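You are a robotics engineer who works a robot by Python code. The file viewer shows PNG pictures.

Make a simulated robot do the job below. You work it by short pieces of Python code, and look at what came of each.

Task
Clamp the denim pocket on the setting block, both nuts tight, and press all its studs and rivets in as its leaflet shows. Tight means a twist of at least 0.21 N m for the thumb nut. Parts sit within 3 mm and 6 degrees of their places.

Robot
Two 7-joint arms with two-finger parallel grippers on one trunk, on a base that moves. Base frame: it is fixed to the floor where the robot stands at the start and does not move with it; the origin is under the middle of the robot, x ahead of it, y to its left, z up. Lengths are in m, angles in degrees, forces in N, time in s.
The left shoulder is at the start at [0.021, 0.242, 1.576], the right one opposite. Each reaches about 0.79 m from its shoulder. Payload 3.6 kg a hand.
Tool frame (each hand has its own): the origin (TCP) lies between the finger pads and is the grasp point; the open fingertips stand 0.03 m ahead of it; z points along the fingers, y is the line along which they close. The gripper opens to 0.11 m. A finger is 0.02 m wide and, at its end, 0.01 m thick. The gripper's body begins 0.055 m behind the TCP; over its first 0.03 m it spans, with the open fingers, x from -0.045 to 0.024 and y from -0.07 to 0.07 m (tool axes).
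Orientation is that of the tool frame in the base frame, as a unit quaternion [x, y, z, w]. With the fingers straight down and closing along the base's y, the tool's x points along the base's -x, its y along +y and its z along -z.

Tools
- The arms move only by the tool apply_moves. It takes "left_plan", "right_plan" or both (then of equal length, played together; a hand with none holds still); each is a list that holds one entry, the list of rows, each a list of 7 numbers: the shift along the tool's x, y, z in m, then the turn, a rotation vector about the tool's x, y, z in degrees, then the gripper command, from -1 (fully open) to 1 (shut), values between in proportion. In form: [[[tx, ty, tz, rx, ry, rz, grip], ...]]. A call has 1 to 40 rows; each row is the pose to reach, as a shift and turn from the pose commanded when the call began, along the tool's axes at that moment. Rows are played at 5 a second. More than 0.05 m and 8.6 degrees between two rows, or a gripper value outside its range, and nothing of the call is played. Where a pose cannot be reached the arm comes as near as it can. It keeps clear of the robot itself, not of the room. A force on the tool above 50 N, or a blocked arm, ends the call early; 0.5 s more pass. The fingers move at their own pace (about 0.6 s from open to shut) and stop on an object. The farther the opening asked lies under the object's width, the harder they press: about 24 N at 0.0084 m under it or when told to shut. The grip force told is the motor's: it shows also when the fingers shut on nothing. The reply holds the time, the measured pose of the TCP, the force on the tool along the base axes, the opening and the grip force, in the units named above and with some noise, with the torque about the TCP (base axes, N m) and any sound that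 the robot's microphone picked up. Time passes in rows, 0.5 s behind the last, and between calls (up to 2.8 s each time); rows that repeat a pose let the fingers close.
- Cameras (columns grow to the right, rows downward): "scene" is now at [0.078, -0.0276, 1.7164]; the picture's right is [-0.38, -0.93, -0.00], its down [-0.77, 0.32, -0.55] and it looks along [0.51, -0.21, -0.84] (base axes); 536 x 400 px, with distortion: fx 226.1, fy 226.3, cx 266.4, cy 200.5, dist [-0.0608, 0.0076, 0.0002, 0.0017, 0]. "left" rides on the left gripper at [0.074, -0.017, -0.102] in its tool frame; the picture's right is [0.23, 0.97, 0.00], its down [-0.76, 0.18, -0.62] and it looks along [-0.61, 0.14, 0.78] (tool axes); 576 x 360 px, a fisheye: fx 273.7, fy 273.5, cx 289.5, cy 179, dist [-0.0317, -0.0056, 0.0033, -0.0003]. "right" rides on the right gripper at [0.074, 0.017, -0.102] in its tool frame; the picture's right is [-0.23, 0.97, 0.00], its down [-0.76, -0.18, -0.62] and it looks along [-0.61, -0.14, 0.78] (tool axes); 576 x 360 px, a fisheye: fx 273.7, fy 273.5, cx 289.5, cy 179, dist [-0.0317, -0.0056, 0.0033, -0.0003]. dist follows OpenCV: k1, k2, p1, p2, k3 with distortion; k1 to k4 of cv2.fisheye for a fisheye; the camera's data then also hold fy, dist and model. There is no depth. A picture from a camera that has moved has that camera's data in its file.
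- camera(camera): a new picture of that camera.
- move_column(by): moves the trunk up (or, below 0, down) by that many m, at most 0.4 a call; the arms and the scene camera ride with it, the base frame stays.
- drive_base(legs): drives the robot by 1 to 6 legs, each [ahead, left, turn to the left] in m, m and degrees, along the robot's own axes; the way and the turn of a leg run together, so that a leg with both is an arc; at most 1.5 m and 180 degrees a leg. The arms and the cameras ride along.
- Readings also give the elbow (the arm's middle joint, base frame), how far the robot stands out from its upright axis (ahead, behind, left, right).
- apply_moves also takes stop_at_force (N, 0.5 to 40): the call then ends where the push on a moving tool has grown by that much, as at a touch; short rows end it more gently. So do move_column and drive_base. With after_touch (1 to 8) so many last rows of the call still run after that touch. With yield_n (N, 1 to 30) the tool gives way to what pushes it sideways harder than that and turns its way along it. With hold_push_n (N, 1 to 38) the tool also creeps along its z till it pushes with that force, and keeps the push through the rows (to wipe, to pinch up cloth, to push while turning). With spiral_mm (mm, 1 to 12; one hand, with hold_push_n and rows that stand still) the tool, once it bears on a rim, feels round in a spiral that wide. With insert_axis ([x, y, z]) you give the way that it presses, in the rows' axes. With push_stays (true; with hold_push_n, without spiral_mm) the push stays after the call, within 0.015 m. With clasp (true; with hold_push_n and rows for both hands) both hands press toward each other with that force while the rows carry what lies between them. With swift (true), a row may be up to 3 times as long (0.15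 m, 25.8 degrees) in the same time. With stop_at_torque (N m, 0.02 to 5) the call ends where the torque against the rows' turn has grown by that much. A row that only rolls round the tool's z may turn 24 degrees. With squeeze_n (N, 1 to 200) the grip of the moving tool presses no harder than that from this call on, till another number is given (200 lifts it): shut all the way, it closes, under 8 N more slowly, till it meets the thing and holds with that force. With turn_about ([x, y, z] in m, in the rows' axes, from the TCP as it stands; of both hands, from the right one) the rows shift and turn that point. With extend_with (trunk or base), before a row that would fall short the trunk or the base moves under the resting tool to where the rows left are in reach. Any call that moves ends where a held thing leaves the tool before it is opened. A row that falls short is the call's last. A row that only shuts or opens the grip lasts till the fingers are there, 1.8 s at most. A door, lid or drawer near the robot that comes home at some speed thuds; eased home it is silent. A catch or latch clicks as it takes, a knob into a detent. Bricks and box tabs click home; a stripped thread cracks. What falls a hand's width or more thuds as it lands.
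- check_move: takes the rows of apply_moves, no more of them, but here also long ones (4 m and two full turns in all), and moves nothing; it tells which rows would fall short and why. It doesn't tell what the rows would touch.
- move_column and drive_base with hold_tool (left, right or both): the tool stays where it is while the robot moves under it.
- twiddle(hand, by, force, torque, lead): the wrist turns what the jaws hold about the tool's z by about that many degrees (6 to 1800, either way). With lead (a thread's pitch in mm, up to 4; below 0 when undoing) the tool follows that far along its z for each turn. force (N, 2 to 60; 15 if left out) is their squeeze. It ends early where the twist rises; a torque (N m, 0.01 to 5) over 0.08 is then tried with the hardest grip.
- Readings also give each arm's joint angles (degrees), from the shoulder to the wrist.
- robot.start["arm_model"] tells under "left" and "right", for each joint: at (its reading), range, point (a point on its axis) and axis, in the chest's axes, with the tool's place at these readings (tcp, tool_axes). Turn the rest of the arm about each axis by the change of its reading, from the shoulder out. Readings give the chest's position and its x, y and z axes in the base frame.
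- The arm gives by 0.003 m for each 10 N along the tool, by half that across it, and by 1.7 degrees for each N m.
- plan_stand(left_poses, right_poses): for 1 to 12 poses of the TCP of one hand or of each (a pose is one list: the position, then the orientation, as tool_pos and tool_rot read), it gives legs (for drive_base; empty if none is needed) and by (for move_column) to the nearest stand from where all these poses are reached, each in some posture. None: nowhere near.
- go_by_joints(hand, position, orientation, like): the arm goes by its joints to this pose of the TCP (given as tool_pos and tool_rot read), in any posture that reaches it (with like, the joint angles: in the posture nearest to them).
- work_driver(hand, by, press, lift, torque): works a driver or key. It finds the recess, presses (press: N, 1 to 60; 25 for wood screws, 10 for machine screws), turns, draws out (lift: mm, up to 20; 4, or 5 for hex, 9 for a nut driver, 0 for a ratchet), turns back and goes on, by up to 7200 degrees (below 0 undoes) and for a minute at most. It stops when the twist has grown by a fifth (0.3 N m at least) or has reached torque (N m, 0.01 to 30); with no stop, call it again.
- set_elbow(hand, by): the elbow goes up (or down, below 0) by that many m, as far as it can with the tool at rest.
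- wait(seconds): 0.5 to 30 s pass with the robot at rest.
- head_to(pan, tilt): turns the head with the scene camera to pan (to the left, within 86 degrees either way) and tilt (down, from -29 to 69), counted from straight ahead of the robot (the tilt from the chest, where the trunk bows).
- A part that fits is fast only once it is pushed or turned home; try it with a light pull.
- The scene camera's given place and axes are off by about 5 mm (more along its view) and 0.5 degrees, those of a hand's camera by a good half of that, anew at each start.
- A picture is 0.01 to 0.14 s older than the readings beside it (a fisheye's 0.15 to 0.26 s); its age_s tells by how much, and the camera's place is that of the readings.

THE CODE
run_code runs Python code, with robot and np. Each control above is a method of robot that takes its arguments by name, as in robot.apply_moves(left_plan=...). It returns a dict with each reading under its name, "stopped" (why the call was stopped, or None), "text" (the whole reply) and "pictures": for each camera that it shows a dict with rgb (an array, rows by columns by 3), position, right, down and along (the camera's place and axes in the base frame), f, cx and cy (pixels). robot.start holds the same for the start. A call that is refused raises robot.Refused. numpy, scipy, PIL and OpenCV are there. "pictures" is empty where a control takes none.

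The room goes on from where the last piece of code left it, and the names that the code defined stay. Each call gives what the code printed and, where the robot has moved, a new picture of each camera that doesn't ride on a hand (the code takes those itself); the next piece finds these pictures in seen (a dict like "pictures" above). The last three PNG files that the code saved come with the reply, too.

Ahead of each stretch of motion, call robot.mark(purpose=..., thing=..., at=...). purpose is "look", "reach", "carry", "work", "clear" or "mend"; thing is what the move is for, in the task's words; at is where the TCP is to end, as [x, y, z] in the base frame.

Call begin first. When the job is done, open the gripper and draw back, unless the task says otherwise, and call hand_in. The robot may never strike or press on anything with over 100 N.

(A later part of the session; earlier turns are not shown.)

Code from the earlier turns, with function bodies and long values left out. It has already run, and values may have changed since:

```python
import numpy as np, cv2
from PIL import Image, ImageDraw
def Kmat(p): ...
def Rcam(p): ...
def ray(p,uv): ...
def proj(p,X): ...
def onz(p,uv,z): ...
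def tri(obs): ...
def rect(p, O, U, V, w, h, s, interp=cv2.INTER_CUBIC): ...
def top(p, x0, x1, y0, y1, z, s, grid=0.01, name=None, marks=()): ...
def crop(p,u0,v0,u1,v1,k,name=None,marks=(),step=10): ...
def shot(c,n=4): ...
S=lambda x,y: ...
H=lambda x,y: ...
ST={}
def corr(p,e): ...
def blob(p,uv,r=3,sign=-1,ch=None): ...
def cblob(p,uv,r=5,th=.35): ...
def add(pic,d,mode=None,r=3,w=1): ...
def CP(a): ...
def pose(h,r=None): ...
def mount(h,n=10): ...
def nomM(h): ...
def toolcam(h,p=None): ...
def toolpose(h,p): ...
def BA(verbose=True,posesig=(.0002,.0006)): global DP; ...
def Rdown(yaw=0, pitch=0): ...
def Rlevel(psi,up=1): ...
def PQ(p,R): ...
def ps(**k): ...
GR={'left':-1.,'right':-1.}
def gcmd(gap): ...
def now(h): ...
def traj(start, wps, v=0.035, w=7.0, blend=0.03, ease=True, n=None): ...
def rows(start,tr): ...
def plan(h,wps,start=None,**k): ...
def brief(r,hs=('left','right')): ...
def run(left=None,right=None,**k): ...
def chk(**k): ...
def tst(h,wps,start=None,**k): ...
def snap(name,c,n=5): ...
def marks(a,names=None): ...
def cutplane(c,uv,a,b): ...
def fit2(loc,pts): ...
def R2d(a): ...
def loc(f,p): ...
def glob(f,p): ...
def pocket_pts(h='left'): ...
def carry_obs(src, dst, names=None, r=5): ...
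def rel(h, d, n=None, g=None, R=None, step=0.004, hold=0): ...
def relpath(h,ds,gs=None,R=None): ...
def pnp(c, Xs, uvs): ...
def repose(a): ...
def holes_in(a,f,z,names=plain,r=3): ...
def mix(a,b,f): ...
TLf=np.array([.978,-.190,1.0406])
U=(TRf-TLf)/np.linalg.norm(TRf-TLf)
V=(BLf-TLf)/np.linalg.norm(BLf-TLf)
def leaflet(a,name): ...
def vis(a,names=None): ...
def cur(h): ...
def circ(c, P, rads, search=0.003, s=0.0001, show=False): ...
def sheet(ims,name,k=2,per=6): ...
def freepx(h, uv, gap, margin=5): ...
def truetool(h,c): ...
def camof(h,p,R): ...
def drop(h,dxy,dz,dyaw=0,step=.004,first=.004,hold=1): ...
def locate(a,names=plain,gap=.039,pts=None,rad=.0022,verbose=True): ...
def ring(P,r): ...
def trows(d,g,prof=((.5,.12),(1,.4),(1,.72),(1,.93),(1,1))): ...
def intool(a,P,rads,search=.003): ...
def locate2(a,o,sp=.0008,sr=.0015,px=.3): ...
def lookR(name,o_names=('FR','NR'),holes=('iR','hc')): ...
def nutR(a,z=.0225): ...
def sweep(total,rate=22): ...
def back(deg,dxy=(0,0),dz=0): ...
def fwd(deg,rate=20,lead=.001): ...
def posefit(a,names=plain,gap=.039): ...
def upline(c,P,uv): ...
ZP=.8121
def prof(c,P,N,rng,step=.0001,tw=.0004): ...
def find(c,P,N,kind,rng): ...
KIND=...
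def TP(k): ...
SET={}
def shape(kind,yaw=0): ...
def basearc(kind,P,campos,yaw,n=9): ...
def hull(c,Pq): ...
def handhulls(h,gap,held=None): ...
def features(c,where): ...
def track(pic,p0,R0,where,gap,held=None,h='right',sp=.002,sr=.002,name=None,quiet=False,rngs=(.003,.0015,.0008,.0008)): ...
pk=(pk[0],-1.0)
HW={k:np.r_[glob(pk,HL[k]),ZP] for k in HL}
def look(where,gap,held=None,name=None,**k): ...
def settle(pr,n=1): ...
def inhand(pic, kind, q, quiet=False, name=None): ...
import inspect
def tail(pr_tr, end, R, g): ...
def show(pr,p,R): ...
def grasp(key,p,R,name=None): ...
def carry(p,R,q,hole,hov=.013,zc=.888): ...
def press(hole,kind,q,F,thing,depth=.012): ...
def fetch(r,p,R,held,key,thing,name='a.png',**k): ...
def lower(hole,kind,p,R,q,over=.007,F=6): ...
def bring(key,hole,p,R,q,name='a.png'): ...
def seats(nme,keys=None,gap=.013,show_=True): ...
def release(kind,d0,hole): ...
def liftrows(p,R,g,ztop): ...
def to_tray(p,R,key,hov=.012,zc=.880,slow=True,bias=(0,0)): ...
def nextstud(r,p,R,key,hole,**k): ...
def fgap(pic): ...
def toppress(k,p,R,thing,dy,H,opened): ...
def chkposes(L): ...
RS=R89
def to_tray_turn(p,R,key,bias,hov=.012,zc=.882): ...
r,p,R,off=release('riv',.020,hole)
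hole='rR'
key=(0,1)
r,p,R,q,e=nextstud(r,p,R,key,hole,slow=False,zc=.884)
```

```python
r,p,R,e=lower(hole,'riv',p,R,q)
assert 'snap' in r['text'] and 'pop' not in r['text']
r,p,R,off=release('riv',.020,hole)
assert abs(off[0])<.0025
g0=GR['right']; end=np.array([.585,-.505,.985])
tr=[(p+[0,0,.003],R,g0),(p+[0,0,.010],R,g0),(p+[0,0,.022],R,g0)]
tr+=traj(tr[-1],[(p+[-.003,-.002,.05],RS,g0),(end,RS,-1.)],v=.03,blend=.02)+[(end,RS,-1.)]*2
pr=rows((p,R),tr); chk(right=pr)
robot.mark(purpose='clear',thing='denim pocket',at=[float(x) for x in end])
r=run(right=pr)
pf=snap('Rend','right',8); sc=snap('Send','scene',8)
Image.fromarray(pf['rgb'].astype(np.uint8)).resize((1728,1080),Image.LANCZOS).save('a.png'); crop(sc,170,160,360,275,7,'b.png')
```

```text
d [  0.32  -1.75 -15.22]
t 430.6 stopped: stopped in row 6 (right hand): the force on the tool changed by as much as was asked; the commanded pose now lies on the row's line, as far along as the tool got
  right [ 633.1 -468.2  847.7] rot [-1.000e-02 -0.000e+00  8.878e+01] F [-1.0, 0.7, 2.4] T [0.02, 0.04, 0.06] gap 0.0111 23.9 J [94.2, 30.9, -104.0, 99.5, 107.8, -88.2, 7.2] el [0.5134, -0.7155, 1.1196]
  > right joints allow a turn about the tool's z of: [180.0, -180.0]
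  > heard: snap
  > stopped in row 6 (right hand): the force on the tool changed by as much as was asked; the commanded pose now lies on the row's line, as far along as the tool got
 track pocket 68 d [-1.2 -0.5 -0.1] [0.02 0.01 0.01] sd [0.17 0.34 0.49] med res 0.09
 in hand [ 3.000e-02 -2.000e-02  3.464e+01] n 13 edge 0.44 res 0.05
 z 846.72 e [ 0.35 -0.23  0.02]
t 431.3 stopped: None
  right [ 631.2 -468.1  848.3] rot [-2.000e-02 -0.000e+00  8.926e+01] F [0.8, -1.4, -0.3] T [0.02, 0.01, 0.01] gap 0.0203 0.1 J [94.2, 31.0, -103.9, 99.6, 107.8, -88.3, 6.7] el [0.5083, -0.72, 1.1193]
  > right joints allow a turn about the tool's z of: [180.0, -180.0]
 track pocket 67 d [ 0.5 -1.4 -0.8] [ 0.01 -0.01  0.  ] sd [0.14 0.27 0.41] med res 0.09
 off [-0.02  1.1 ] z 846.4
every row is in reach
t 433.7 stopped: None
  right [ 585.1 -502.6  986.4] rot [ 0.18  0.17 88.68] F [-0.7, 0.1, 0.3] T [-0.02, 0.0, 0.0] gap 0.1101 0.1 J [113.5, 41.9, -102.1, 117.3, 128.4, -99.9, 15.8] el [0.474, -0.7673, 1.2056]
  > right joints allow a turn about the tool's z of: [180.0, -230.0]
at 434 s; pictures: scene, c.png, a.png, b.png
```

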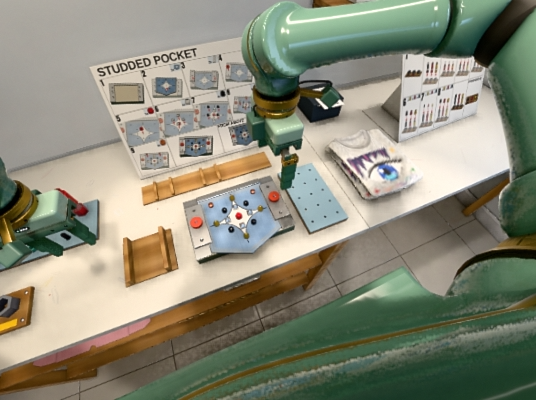

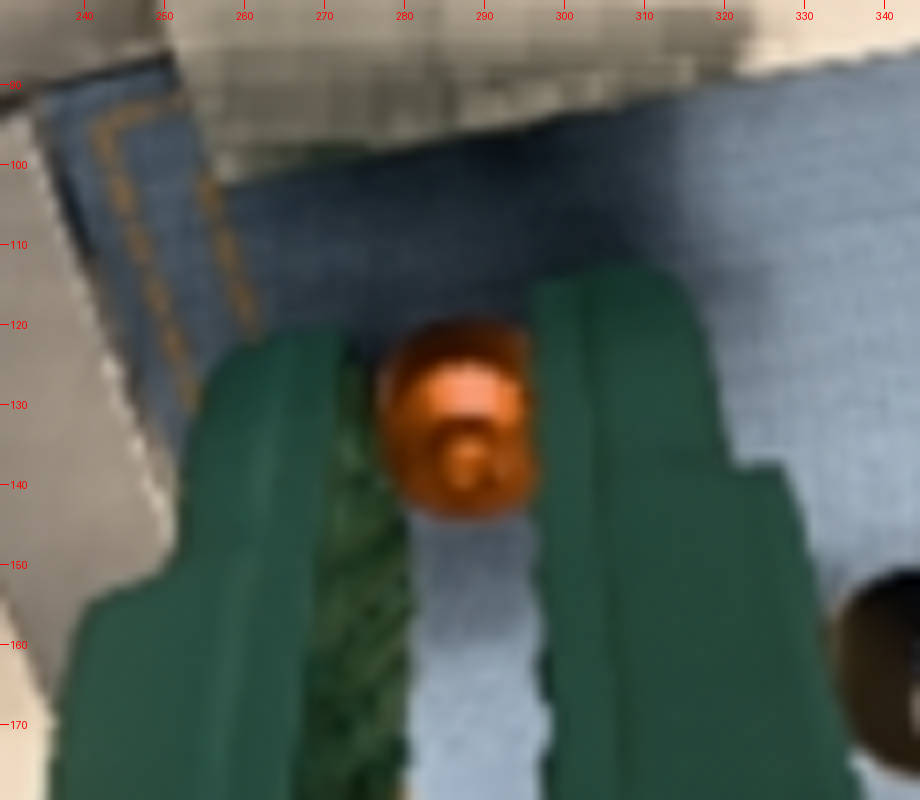

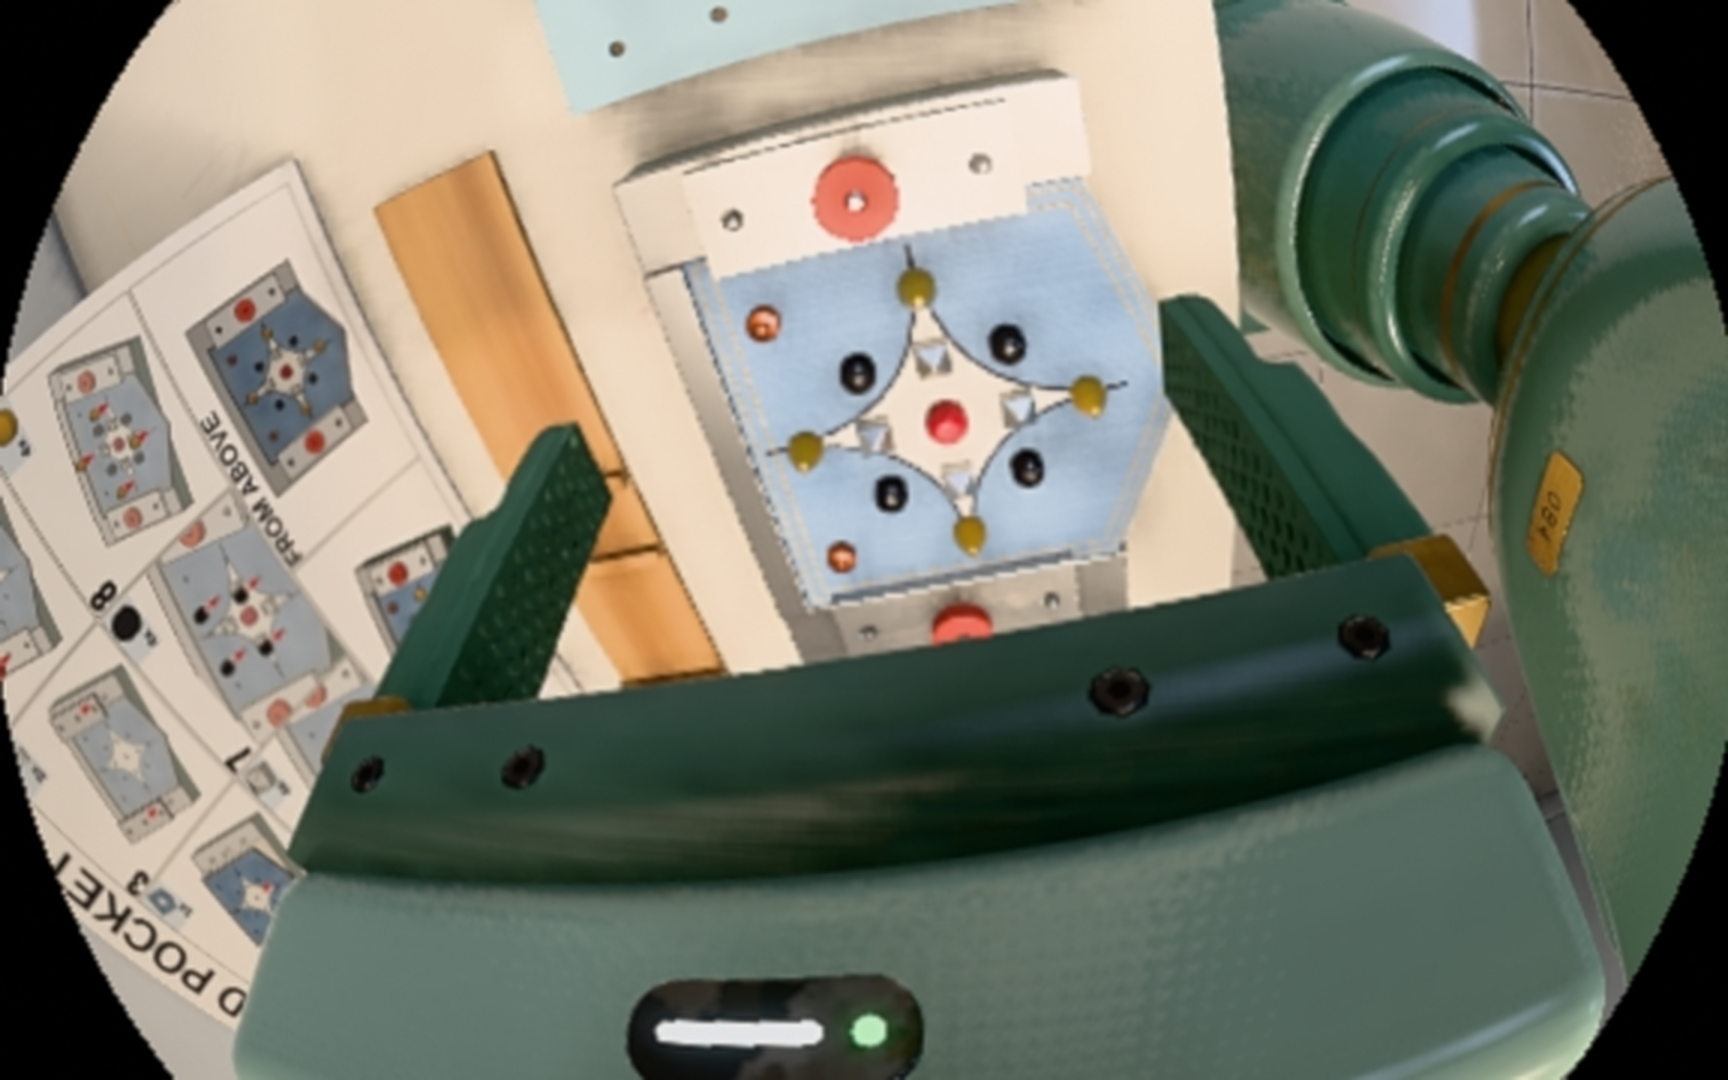

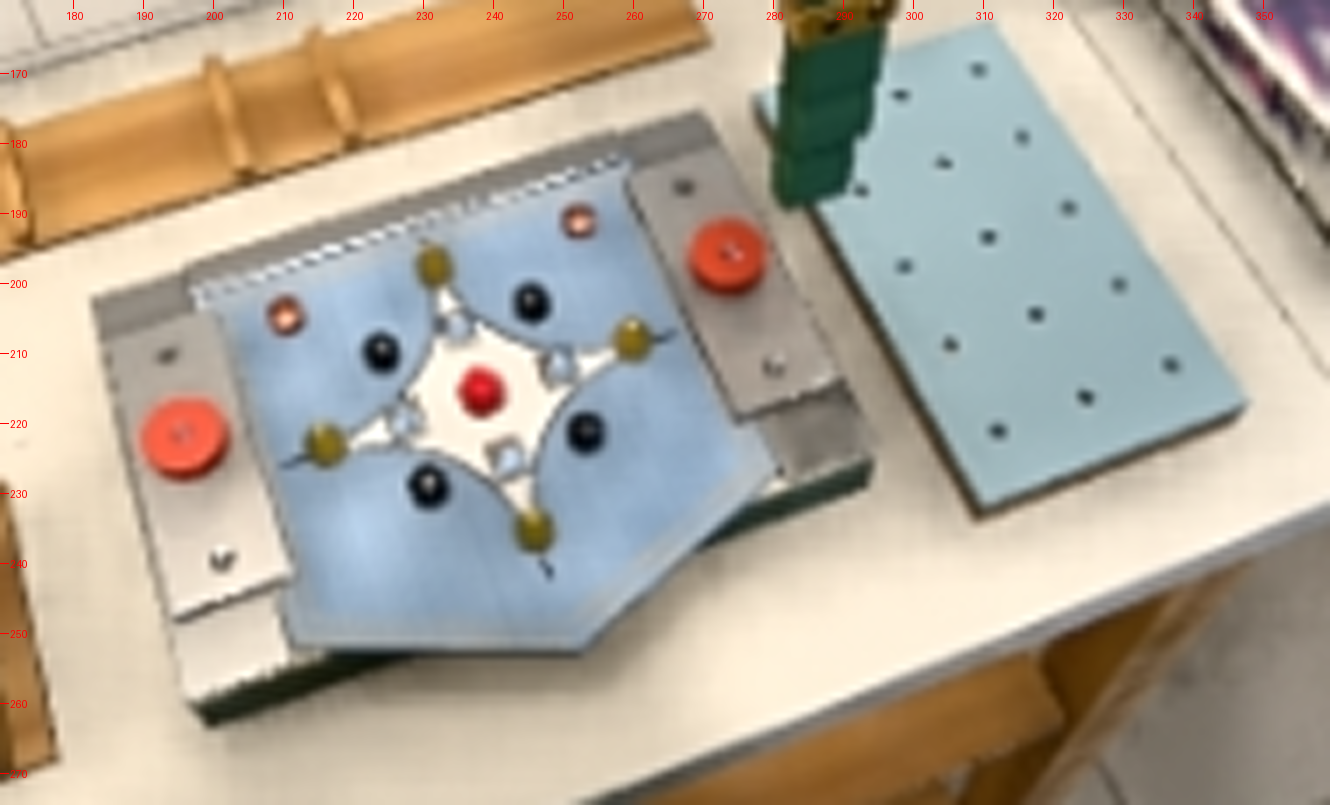

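```python
print({k:v for k,v in ST.items() if 'hear' in k or 'sound' in k}, len(SET))
p0,R0=cur('right'); p,R,c=track(pf,p0,R0,'pocket',.11,None,rngs=(.003,.0015,.001))
for k in SET:
    P,Nn=basearc(SET[k],HW[k],c['position'],pk[1]); P=np.array(P); Nn=np.array(Nn); d,s_,ok=find(c,P,Nn,np.zeros(len(P)),.002)
    print(k,SET[k],'foot edge off by',np.round(np.median(d)*1e3,2),'max',np.round(np.abs(d).max()*1e3,1))
top(c,.46,.68,-.55,-.28,ZP+.007,.0002,None,'a.png') if False else None
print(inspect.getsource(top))
leaflet('Rend','b.png')
```

```text
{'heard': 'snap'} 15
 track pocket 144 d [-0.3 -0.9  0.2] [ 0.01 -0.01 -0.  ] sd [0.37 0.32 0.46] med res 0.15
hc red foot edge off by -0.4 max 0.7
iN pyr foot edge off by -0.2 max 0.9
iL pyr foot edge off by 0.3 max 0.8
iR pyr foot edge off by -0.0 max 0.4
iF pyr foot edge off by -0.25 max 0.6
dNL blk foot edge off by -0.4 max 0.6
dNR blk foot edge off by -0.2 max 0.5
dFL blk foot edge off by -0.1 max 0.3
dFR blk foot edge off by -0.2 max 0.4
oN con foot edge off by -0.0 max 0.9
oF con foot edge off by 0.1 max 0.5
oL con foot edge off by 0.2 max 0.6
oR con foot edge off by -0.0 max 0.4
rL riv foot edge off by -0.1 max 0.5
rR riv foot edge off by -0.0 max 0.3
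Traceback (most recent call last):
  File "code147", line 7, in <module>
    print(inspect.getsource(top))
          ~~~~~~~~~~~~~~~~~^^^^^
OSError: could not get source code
at 434 s; pictures: none, as the robot has not moved
```

```python
im=rect(c,np.array([.68,-.275,ZP+.007]),np.array([0,-1.,0]),np.array([-1.,0,0]),.275,.22,.00025); Image.fromarray(np.asarray(im).astype(np.uint8)).save('a.png')
best=None
for nme in('R8','R7','Rend'):
    cp=CP(nme) if nme!='Rend' else c
    im=np.asarray(rect(cp,TLf+U*.27+V*.2,U,V,.15,.105,.0002)).astype(np.uint8); best=im if best is None else np.concatenate([best,im],1)
Image.fromarray(best).save('b.png')
```

```text
at 434 s; pictures: a.png
```

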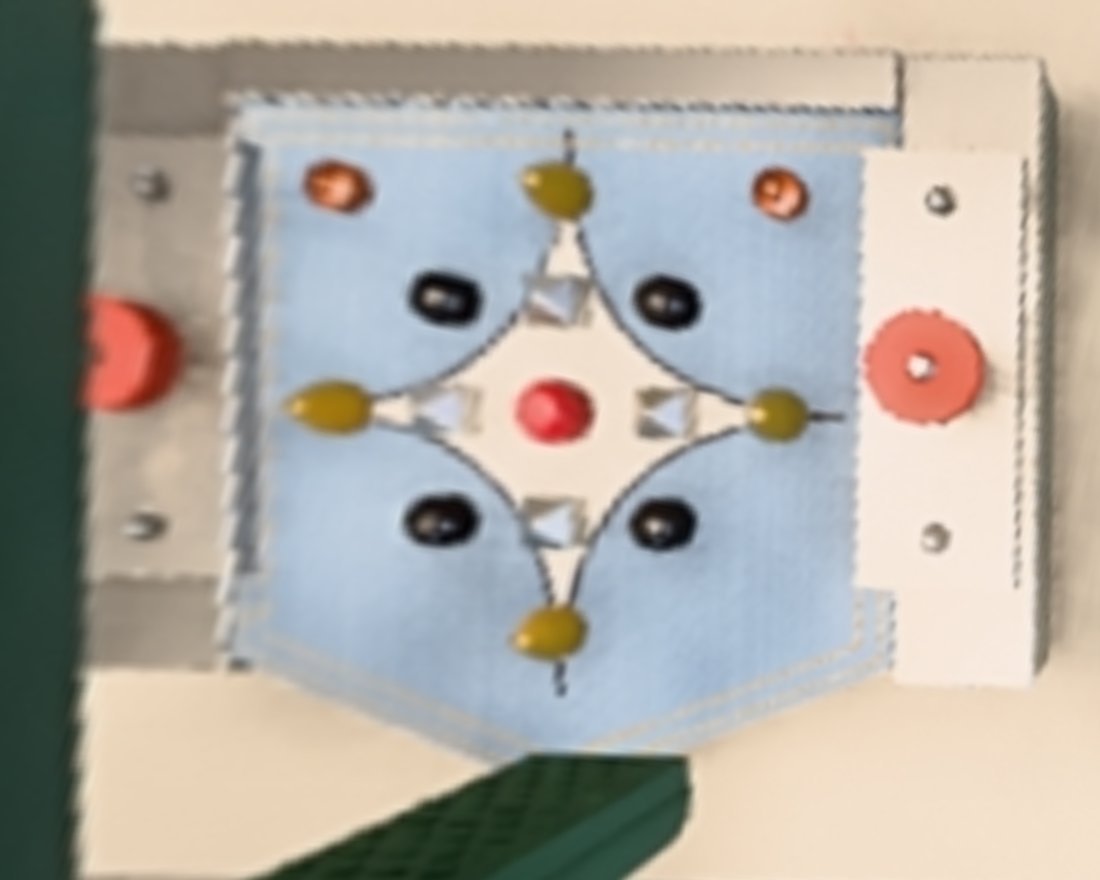

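```python
print(best.shape); Image.fromarray(best).save('leaf_cmp.png')
```

```text
(525, 2247, 3)
at 434 s; pictures: none, as the robot has not moved
```

```python
Image.fromarray(best).resize((1600,374),Image.LANCZOS).save('b.png')
Image.fromarray(best[:,:749]).save('c.png')
```

```text
at 434 s; pictures: b.png, c.png
```

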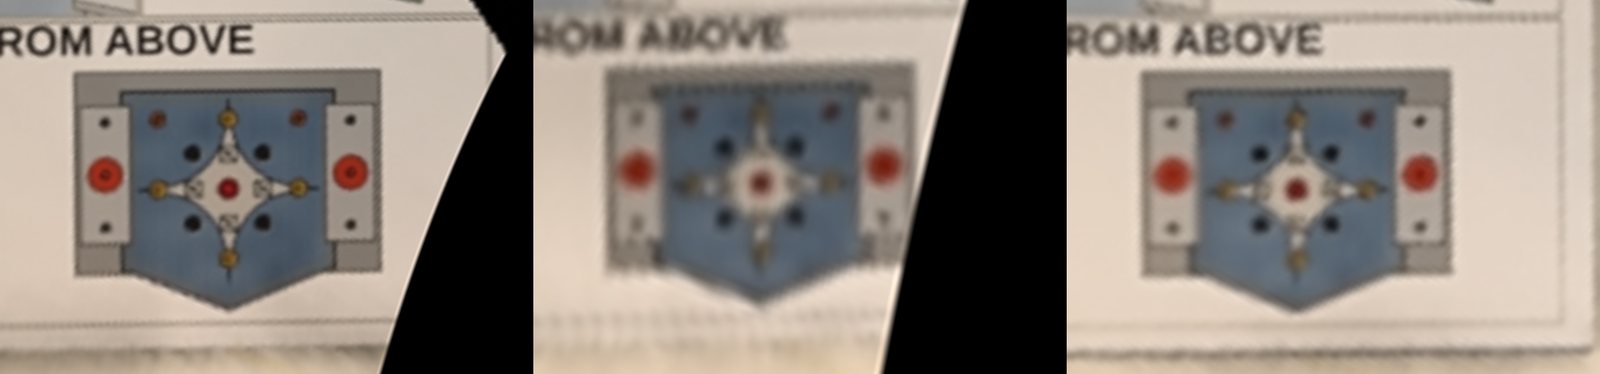

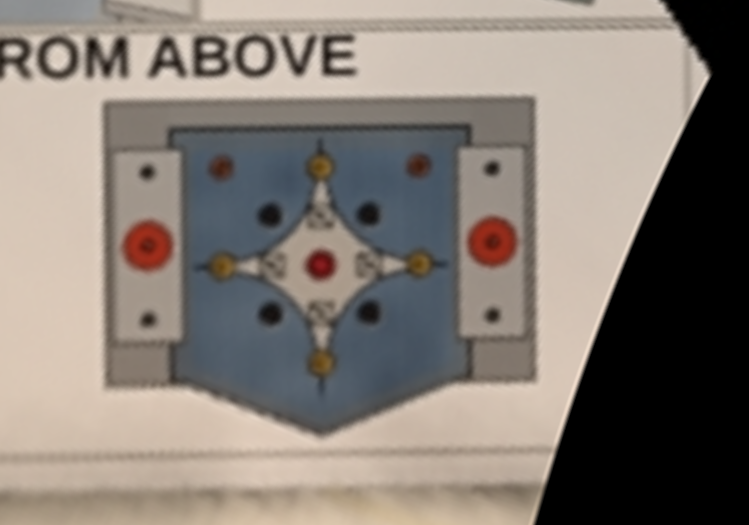

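```python
tgt=np.r_[HW['dFL'][:2],ZP+.0319+.0135+.008]
st=(p,R,GR['right'])
tr=traj(st,[(np.r_[tgt[:2]*.7+p[:2]*.3,.925],RS,1.),(tgt+[0,0,.025],RS,1.),(tgt+[0,0,.004],RS,1.)],v=.036,blend=.025)
pr=rows(st,tail(tr,tgt,RS,1.)); show(pr,p,R)
robot.mark(purpose='mend',thing='black stud',at=[float(x) for x in tgt-[0,0,.008]])
r=run(right=pr)
p,R,c,p0,R0=look('pocket',0.); d=tgt-p; print(d*1e3)
assert np.linalg.norm(d[:2])<.004 and abs(d[2])<.004 and r['right_finger_gap']<.002
h=-d[2]+.008
r=run(right=[[float(x) for x in R.inv().apply([d[0],d[1],-z])]+[0,0,0,1] for z in [h*.35,h-.002]+list(np.arange(h,h+.009,.0017))],stop_at_force=7)
p,R,c,p0,R0=look('pocket',0.); print((HW['dFL']-p)*1e3,'tip over cloth',(p[2]-.0319-ZP)*1e3); crop(c,190,20,385,180,6,'a.png')
```

```text
[[ 5.862e+02 -4.948e+02  9.799e+02 -8.000e-01]
 [ 5.904e+02 -4.714e+02  9.628e+02 -2.000e-01]
 [ 5.949e+02 -4.460e+02  9.441e+02  4.000e-01]
 [ 5.994e+02 -4.207e+02  9.251e+02  1.000e+00]
 [ 6.034e+02 -3.977e+02  9.035e+02  1.000e+00]
 [ 6.058e+02 -3.843e+02  8.801e+02  1.000e+00]
 [ 6.058e+02 -3.842e+02  8.695e+02  1.000e+00]
 [ 6.058e+02 -3.842e+02  8.667e+02  1.000e+00]
 [ 6.058e+02 -3.842e+02  8.655e+02  1.000e+00]
 [ 6.058e+02 -3.842e+02  8.655e+02  1.000e+00]]
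t 436.2 stopped: None
  right [ 605.7 -382.6  865.9] rot [-1.900e-01  6.000e-02  8.906e+01] F [0.7, 0.1, 0.5] T [-0.01, -0.02, 0.01] gap 0.0 19.0 J [97.0, 18.4, -104.6, 99.0, 110.8, -89.7, 18.9] el [0.5346, -0.6555, 1.1316]
  > right joints allow a turn about the tool's z of: [180.0, -200.0]
 track pocket 120 d [-0.6 -2.3 -1.1] [-0.01  0.   -0.02] sd [0.12 0.13 0.25] med res 0.09
[0.58852869 0.6401645  1.19425774]
t 438.1 stopped: stopped in row 7 (right hand): the force on the tool changed by as much as was asked; the commanded pose now lies on the row's line, as far along as the tool got
  right [ 607.5 -381.9  855.5] rot [-2.60e-01  8.00e-02  8.91e+01] F [0.0, -0.4, 2.5] T [-0.01, 0.02, 0.01] gap 0.0 19.5 J [95.9, 18.1, -104.7, 98.1, 109.7, -89.1, 18.3] el [0.534, -0.6505, 1.1283]
  > right joints allow a turn about the tool's z of: [180.0, -200.0]
  > stopped in row 7 (right hand): the force on the tool changed by as much as was asked; the commanded pose now lies on the row's line, as far along as the tool got
 track pocket 113 d [-1.1 -1.6  0.8] [-0.01  0.03 -0.02] sd [0.12 0.12 0.25] med res 0.09
[ -1.00179185  -0.10476153 -44.82455027] tip over cloth 12.924550265465907
at 438 s; pictures: scene, a.png
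```

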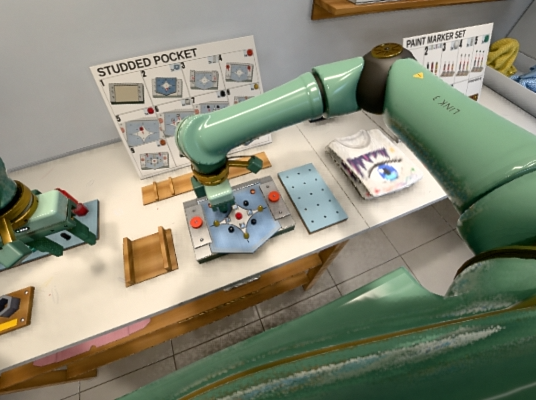

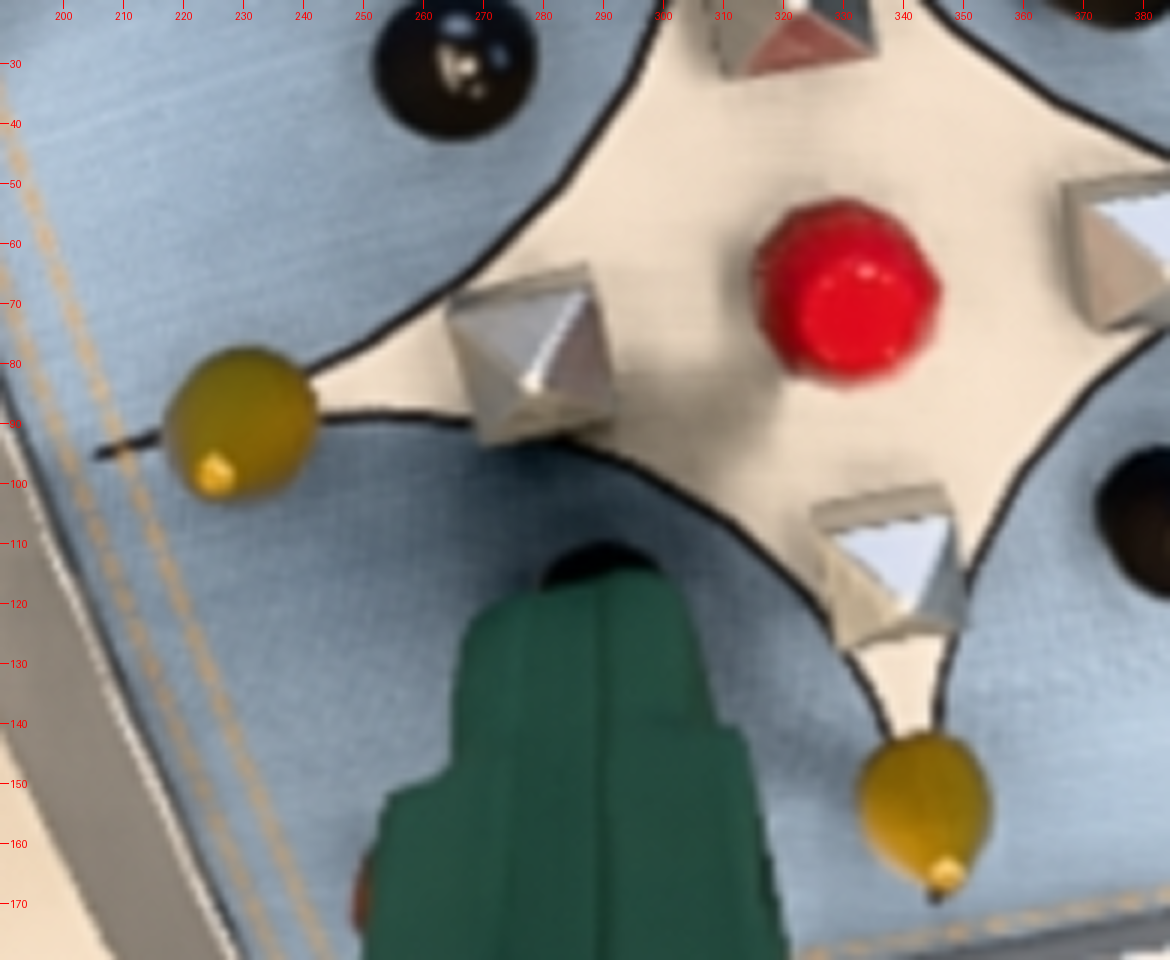

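```python
end=np.array([.585,-.505,.985])
tr=[(p+[0,0,.005],R,1.),(p+[0,0,.017],R,1.)]
tr+=traj(tr[-1],[(p+[-.002,-.008,.055],RS,1.),(end,RS,-1.)],v=.036,blend=.025)+[(end,RS,-1.)]
robot.mark(purpose='clear',thing='denim pocket',at=[float(x) for x in end])
r=run(right=rows((p,R),tr))
pf=snap('Rend2','right',8); sc=snap('Send2','scene',8)
crop(pf,190,10,420,225,6,'a.png'); crop(sc,170,160,360,275,7,'b.png')
```

```text
t 440.2 stopped: None
  right [ 584.3 -504.6  984.9] rot [ 0.18 -0.12 88.63] F [0.0, -0.4, -0.6] T [0.01, 0.0, 0.04] gap 0.1102 0.1 J [113.2, 42.3, -101.8, 117.4, 128.2, -99.7, 15.4] el [0.4762, -0.773, 1.2052]
  > right joints allow a turn about the tool's z of: [180.0, -230.0]
at 440 s; pictures: scene, a.png, b.png
```

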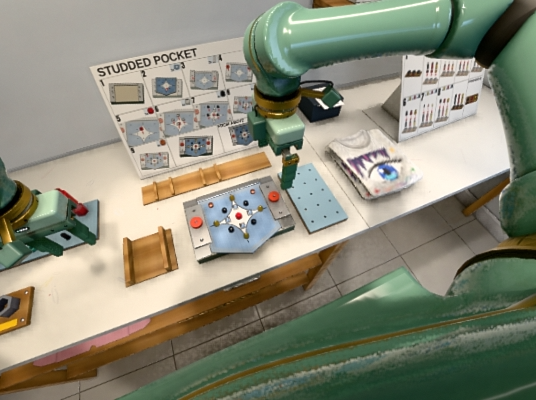

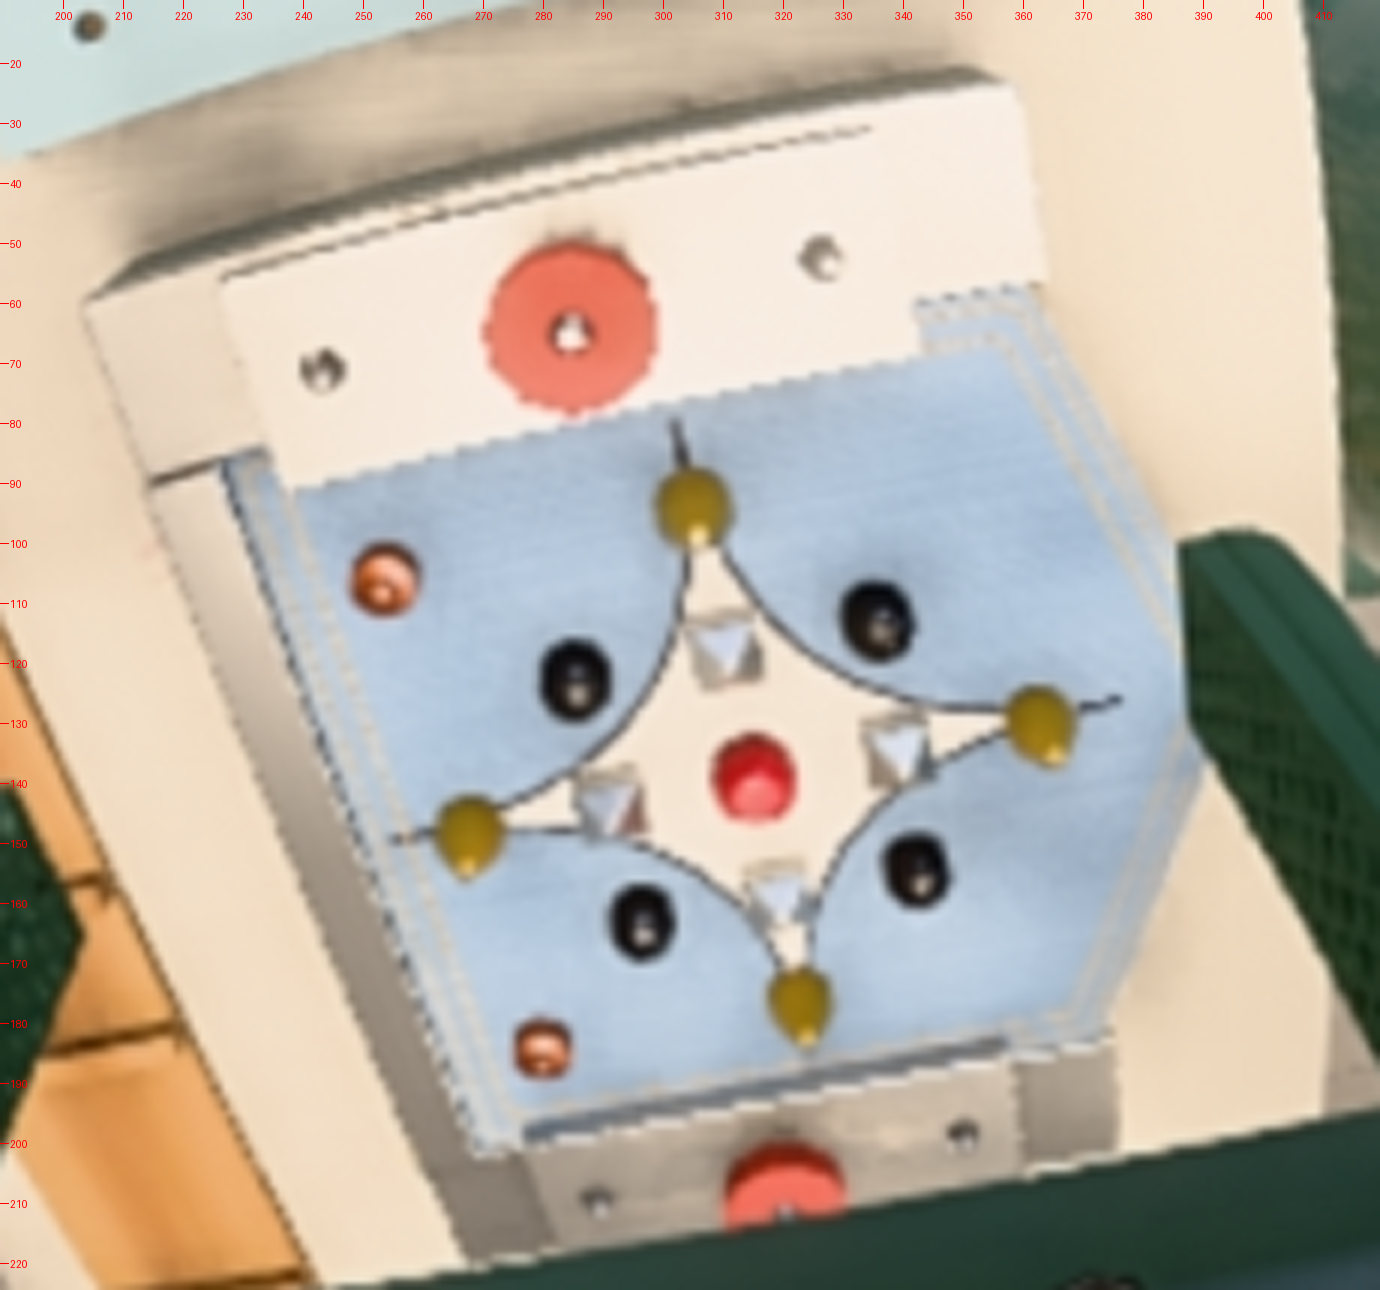

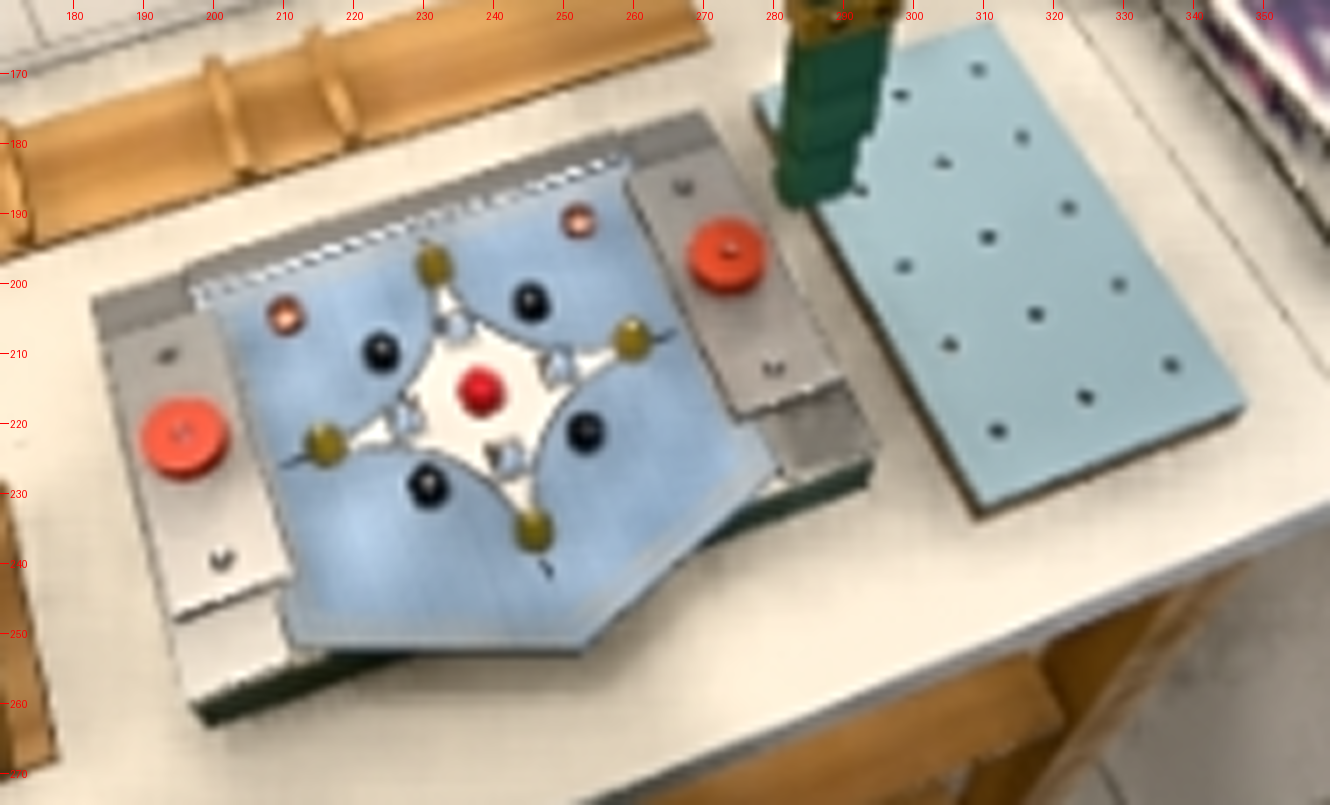

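Request:
hand_in()

```text
Handed in.
```

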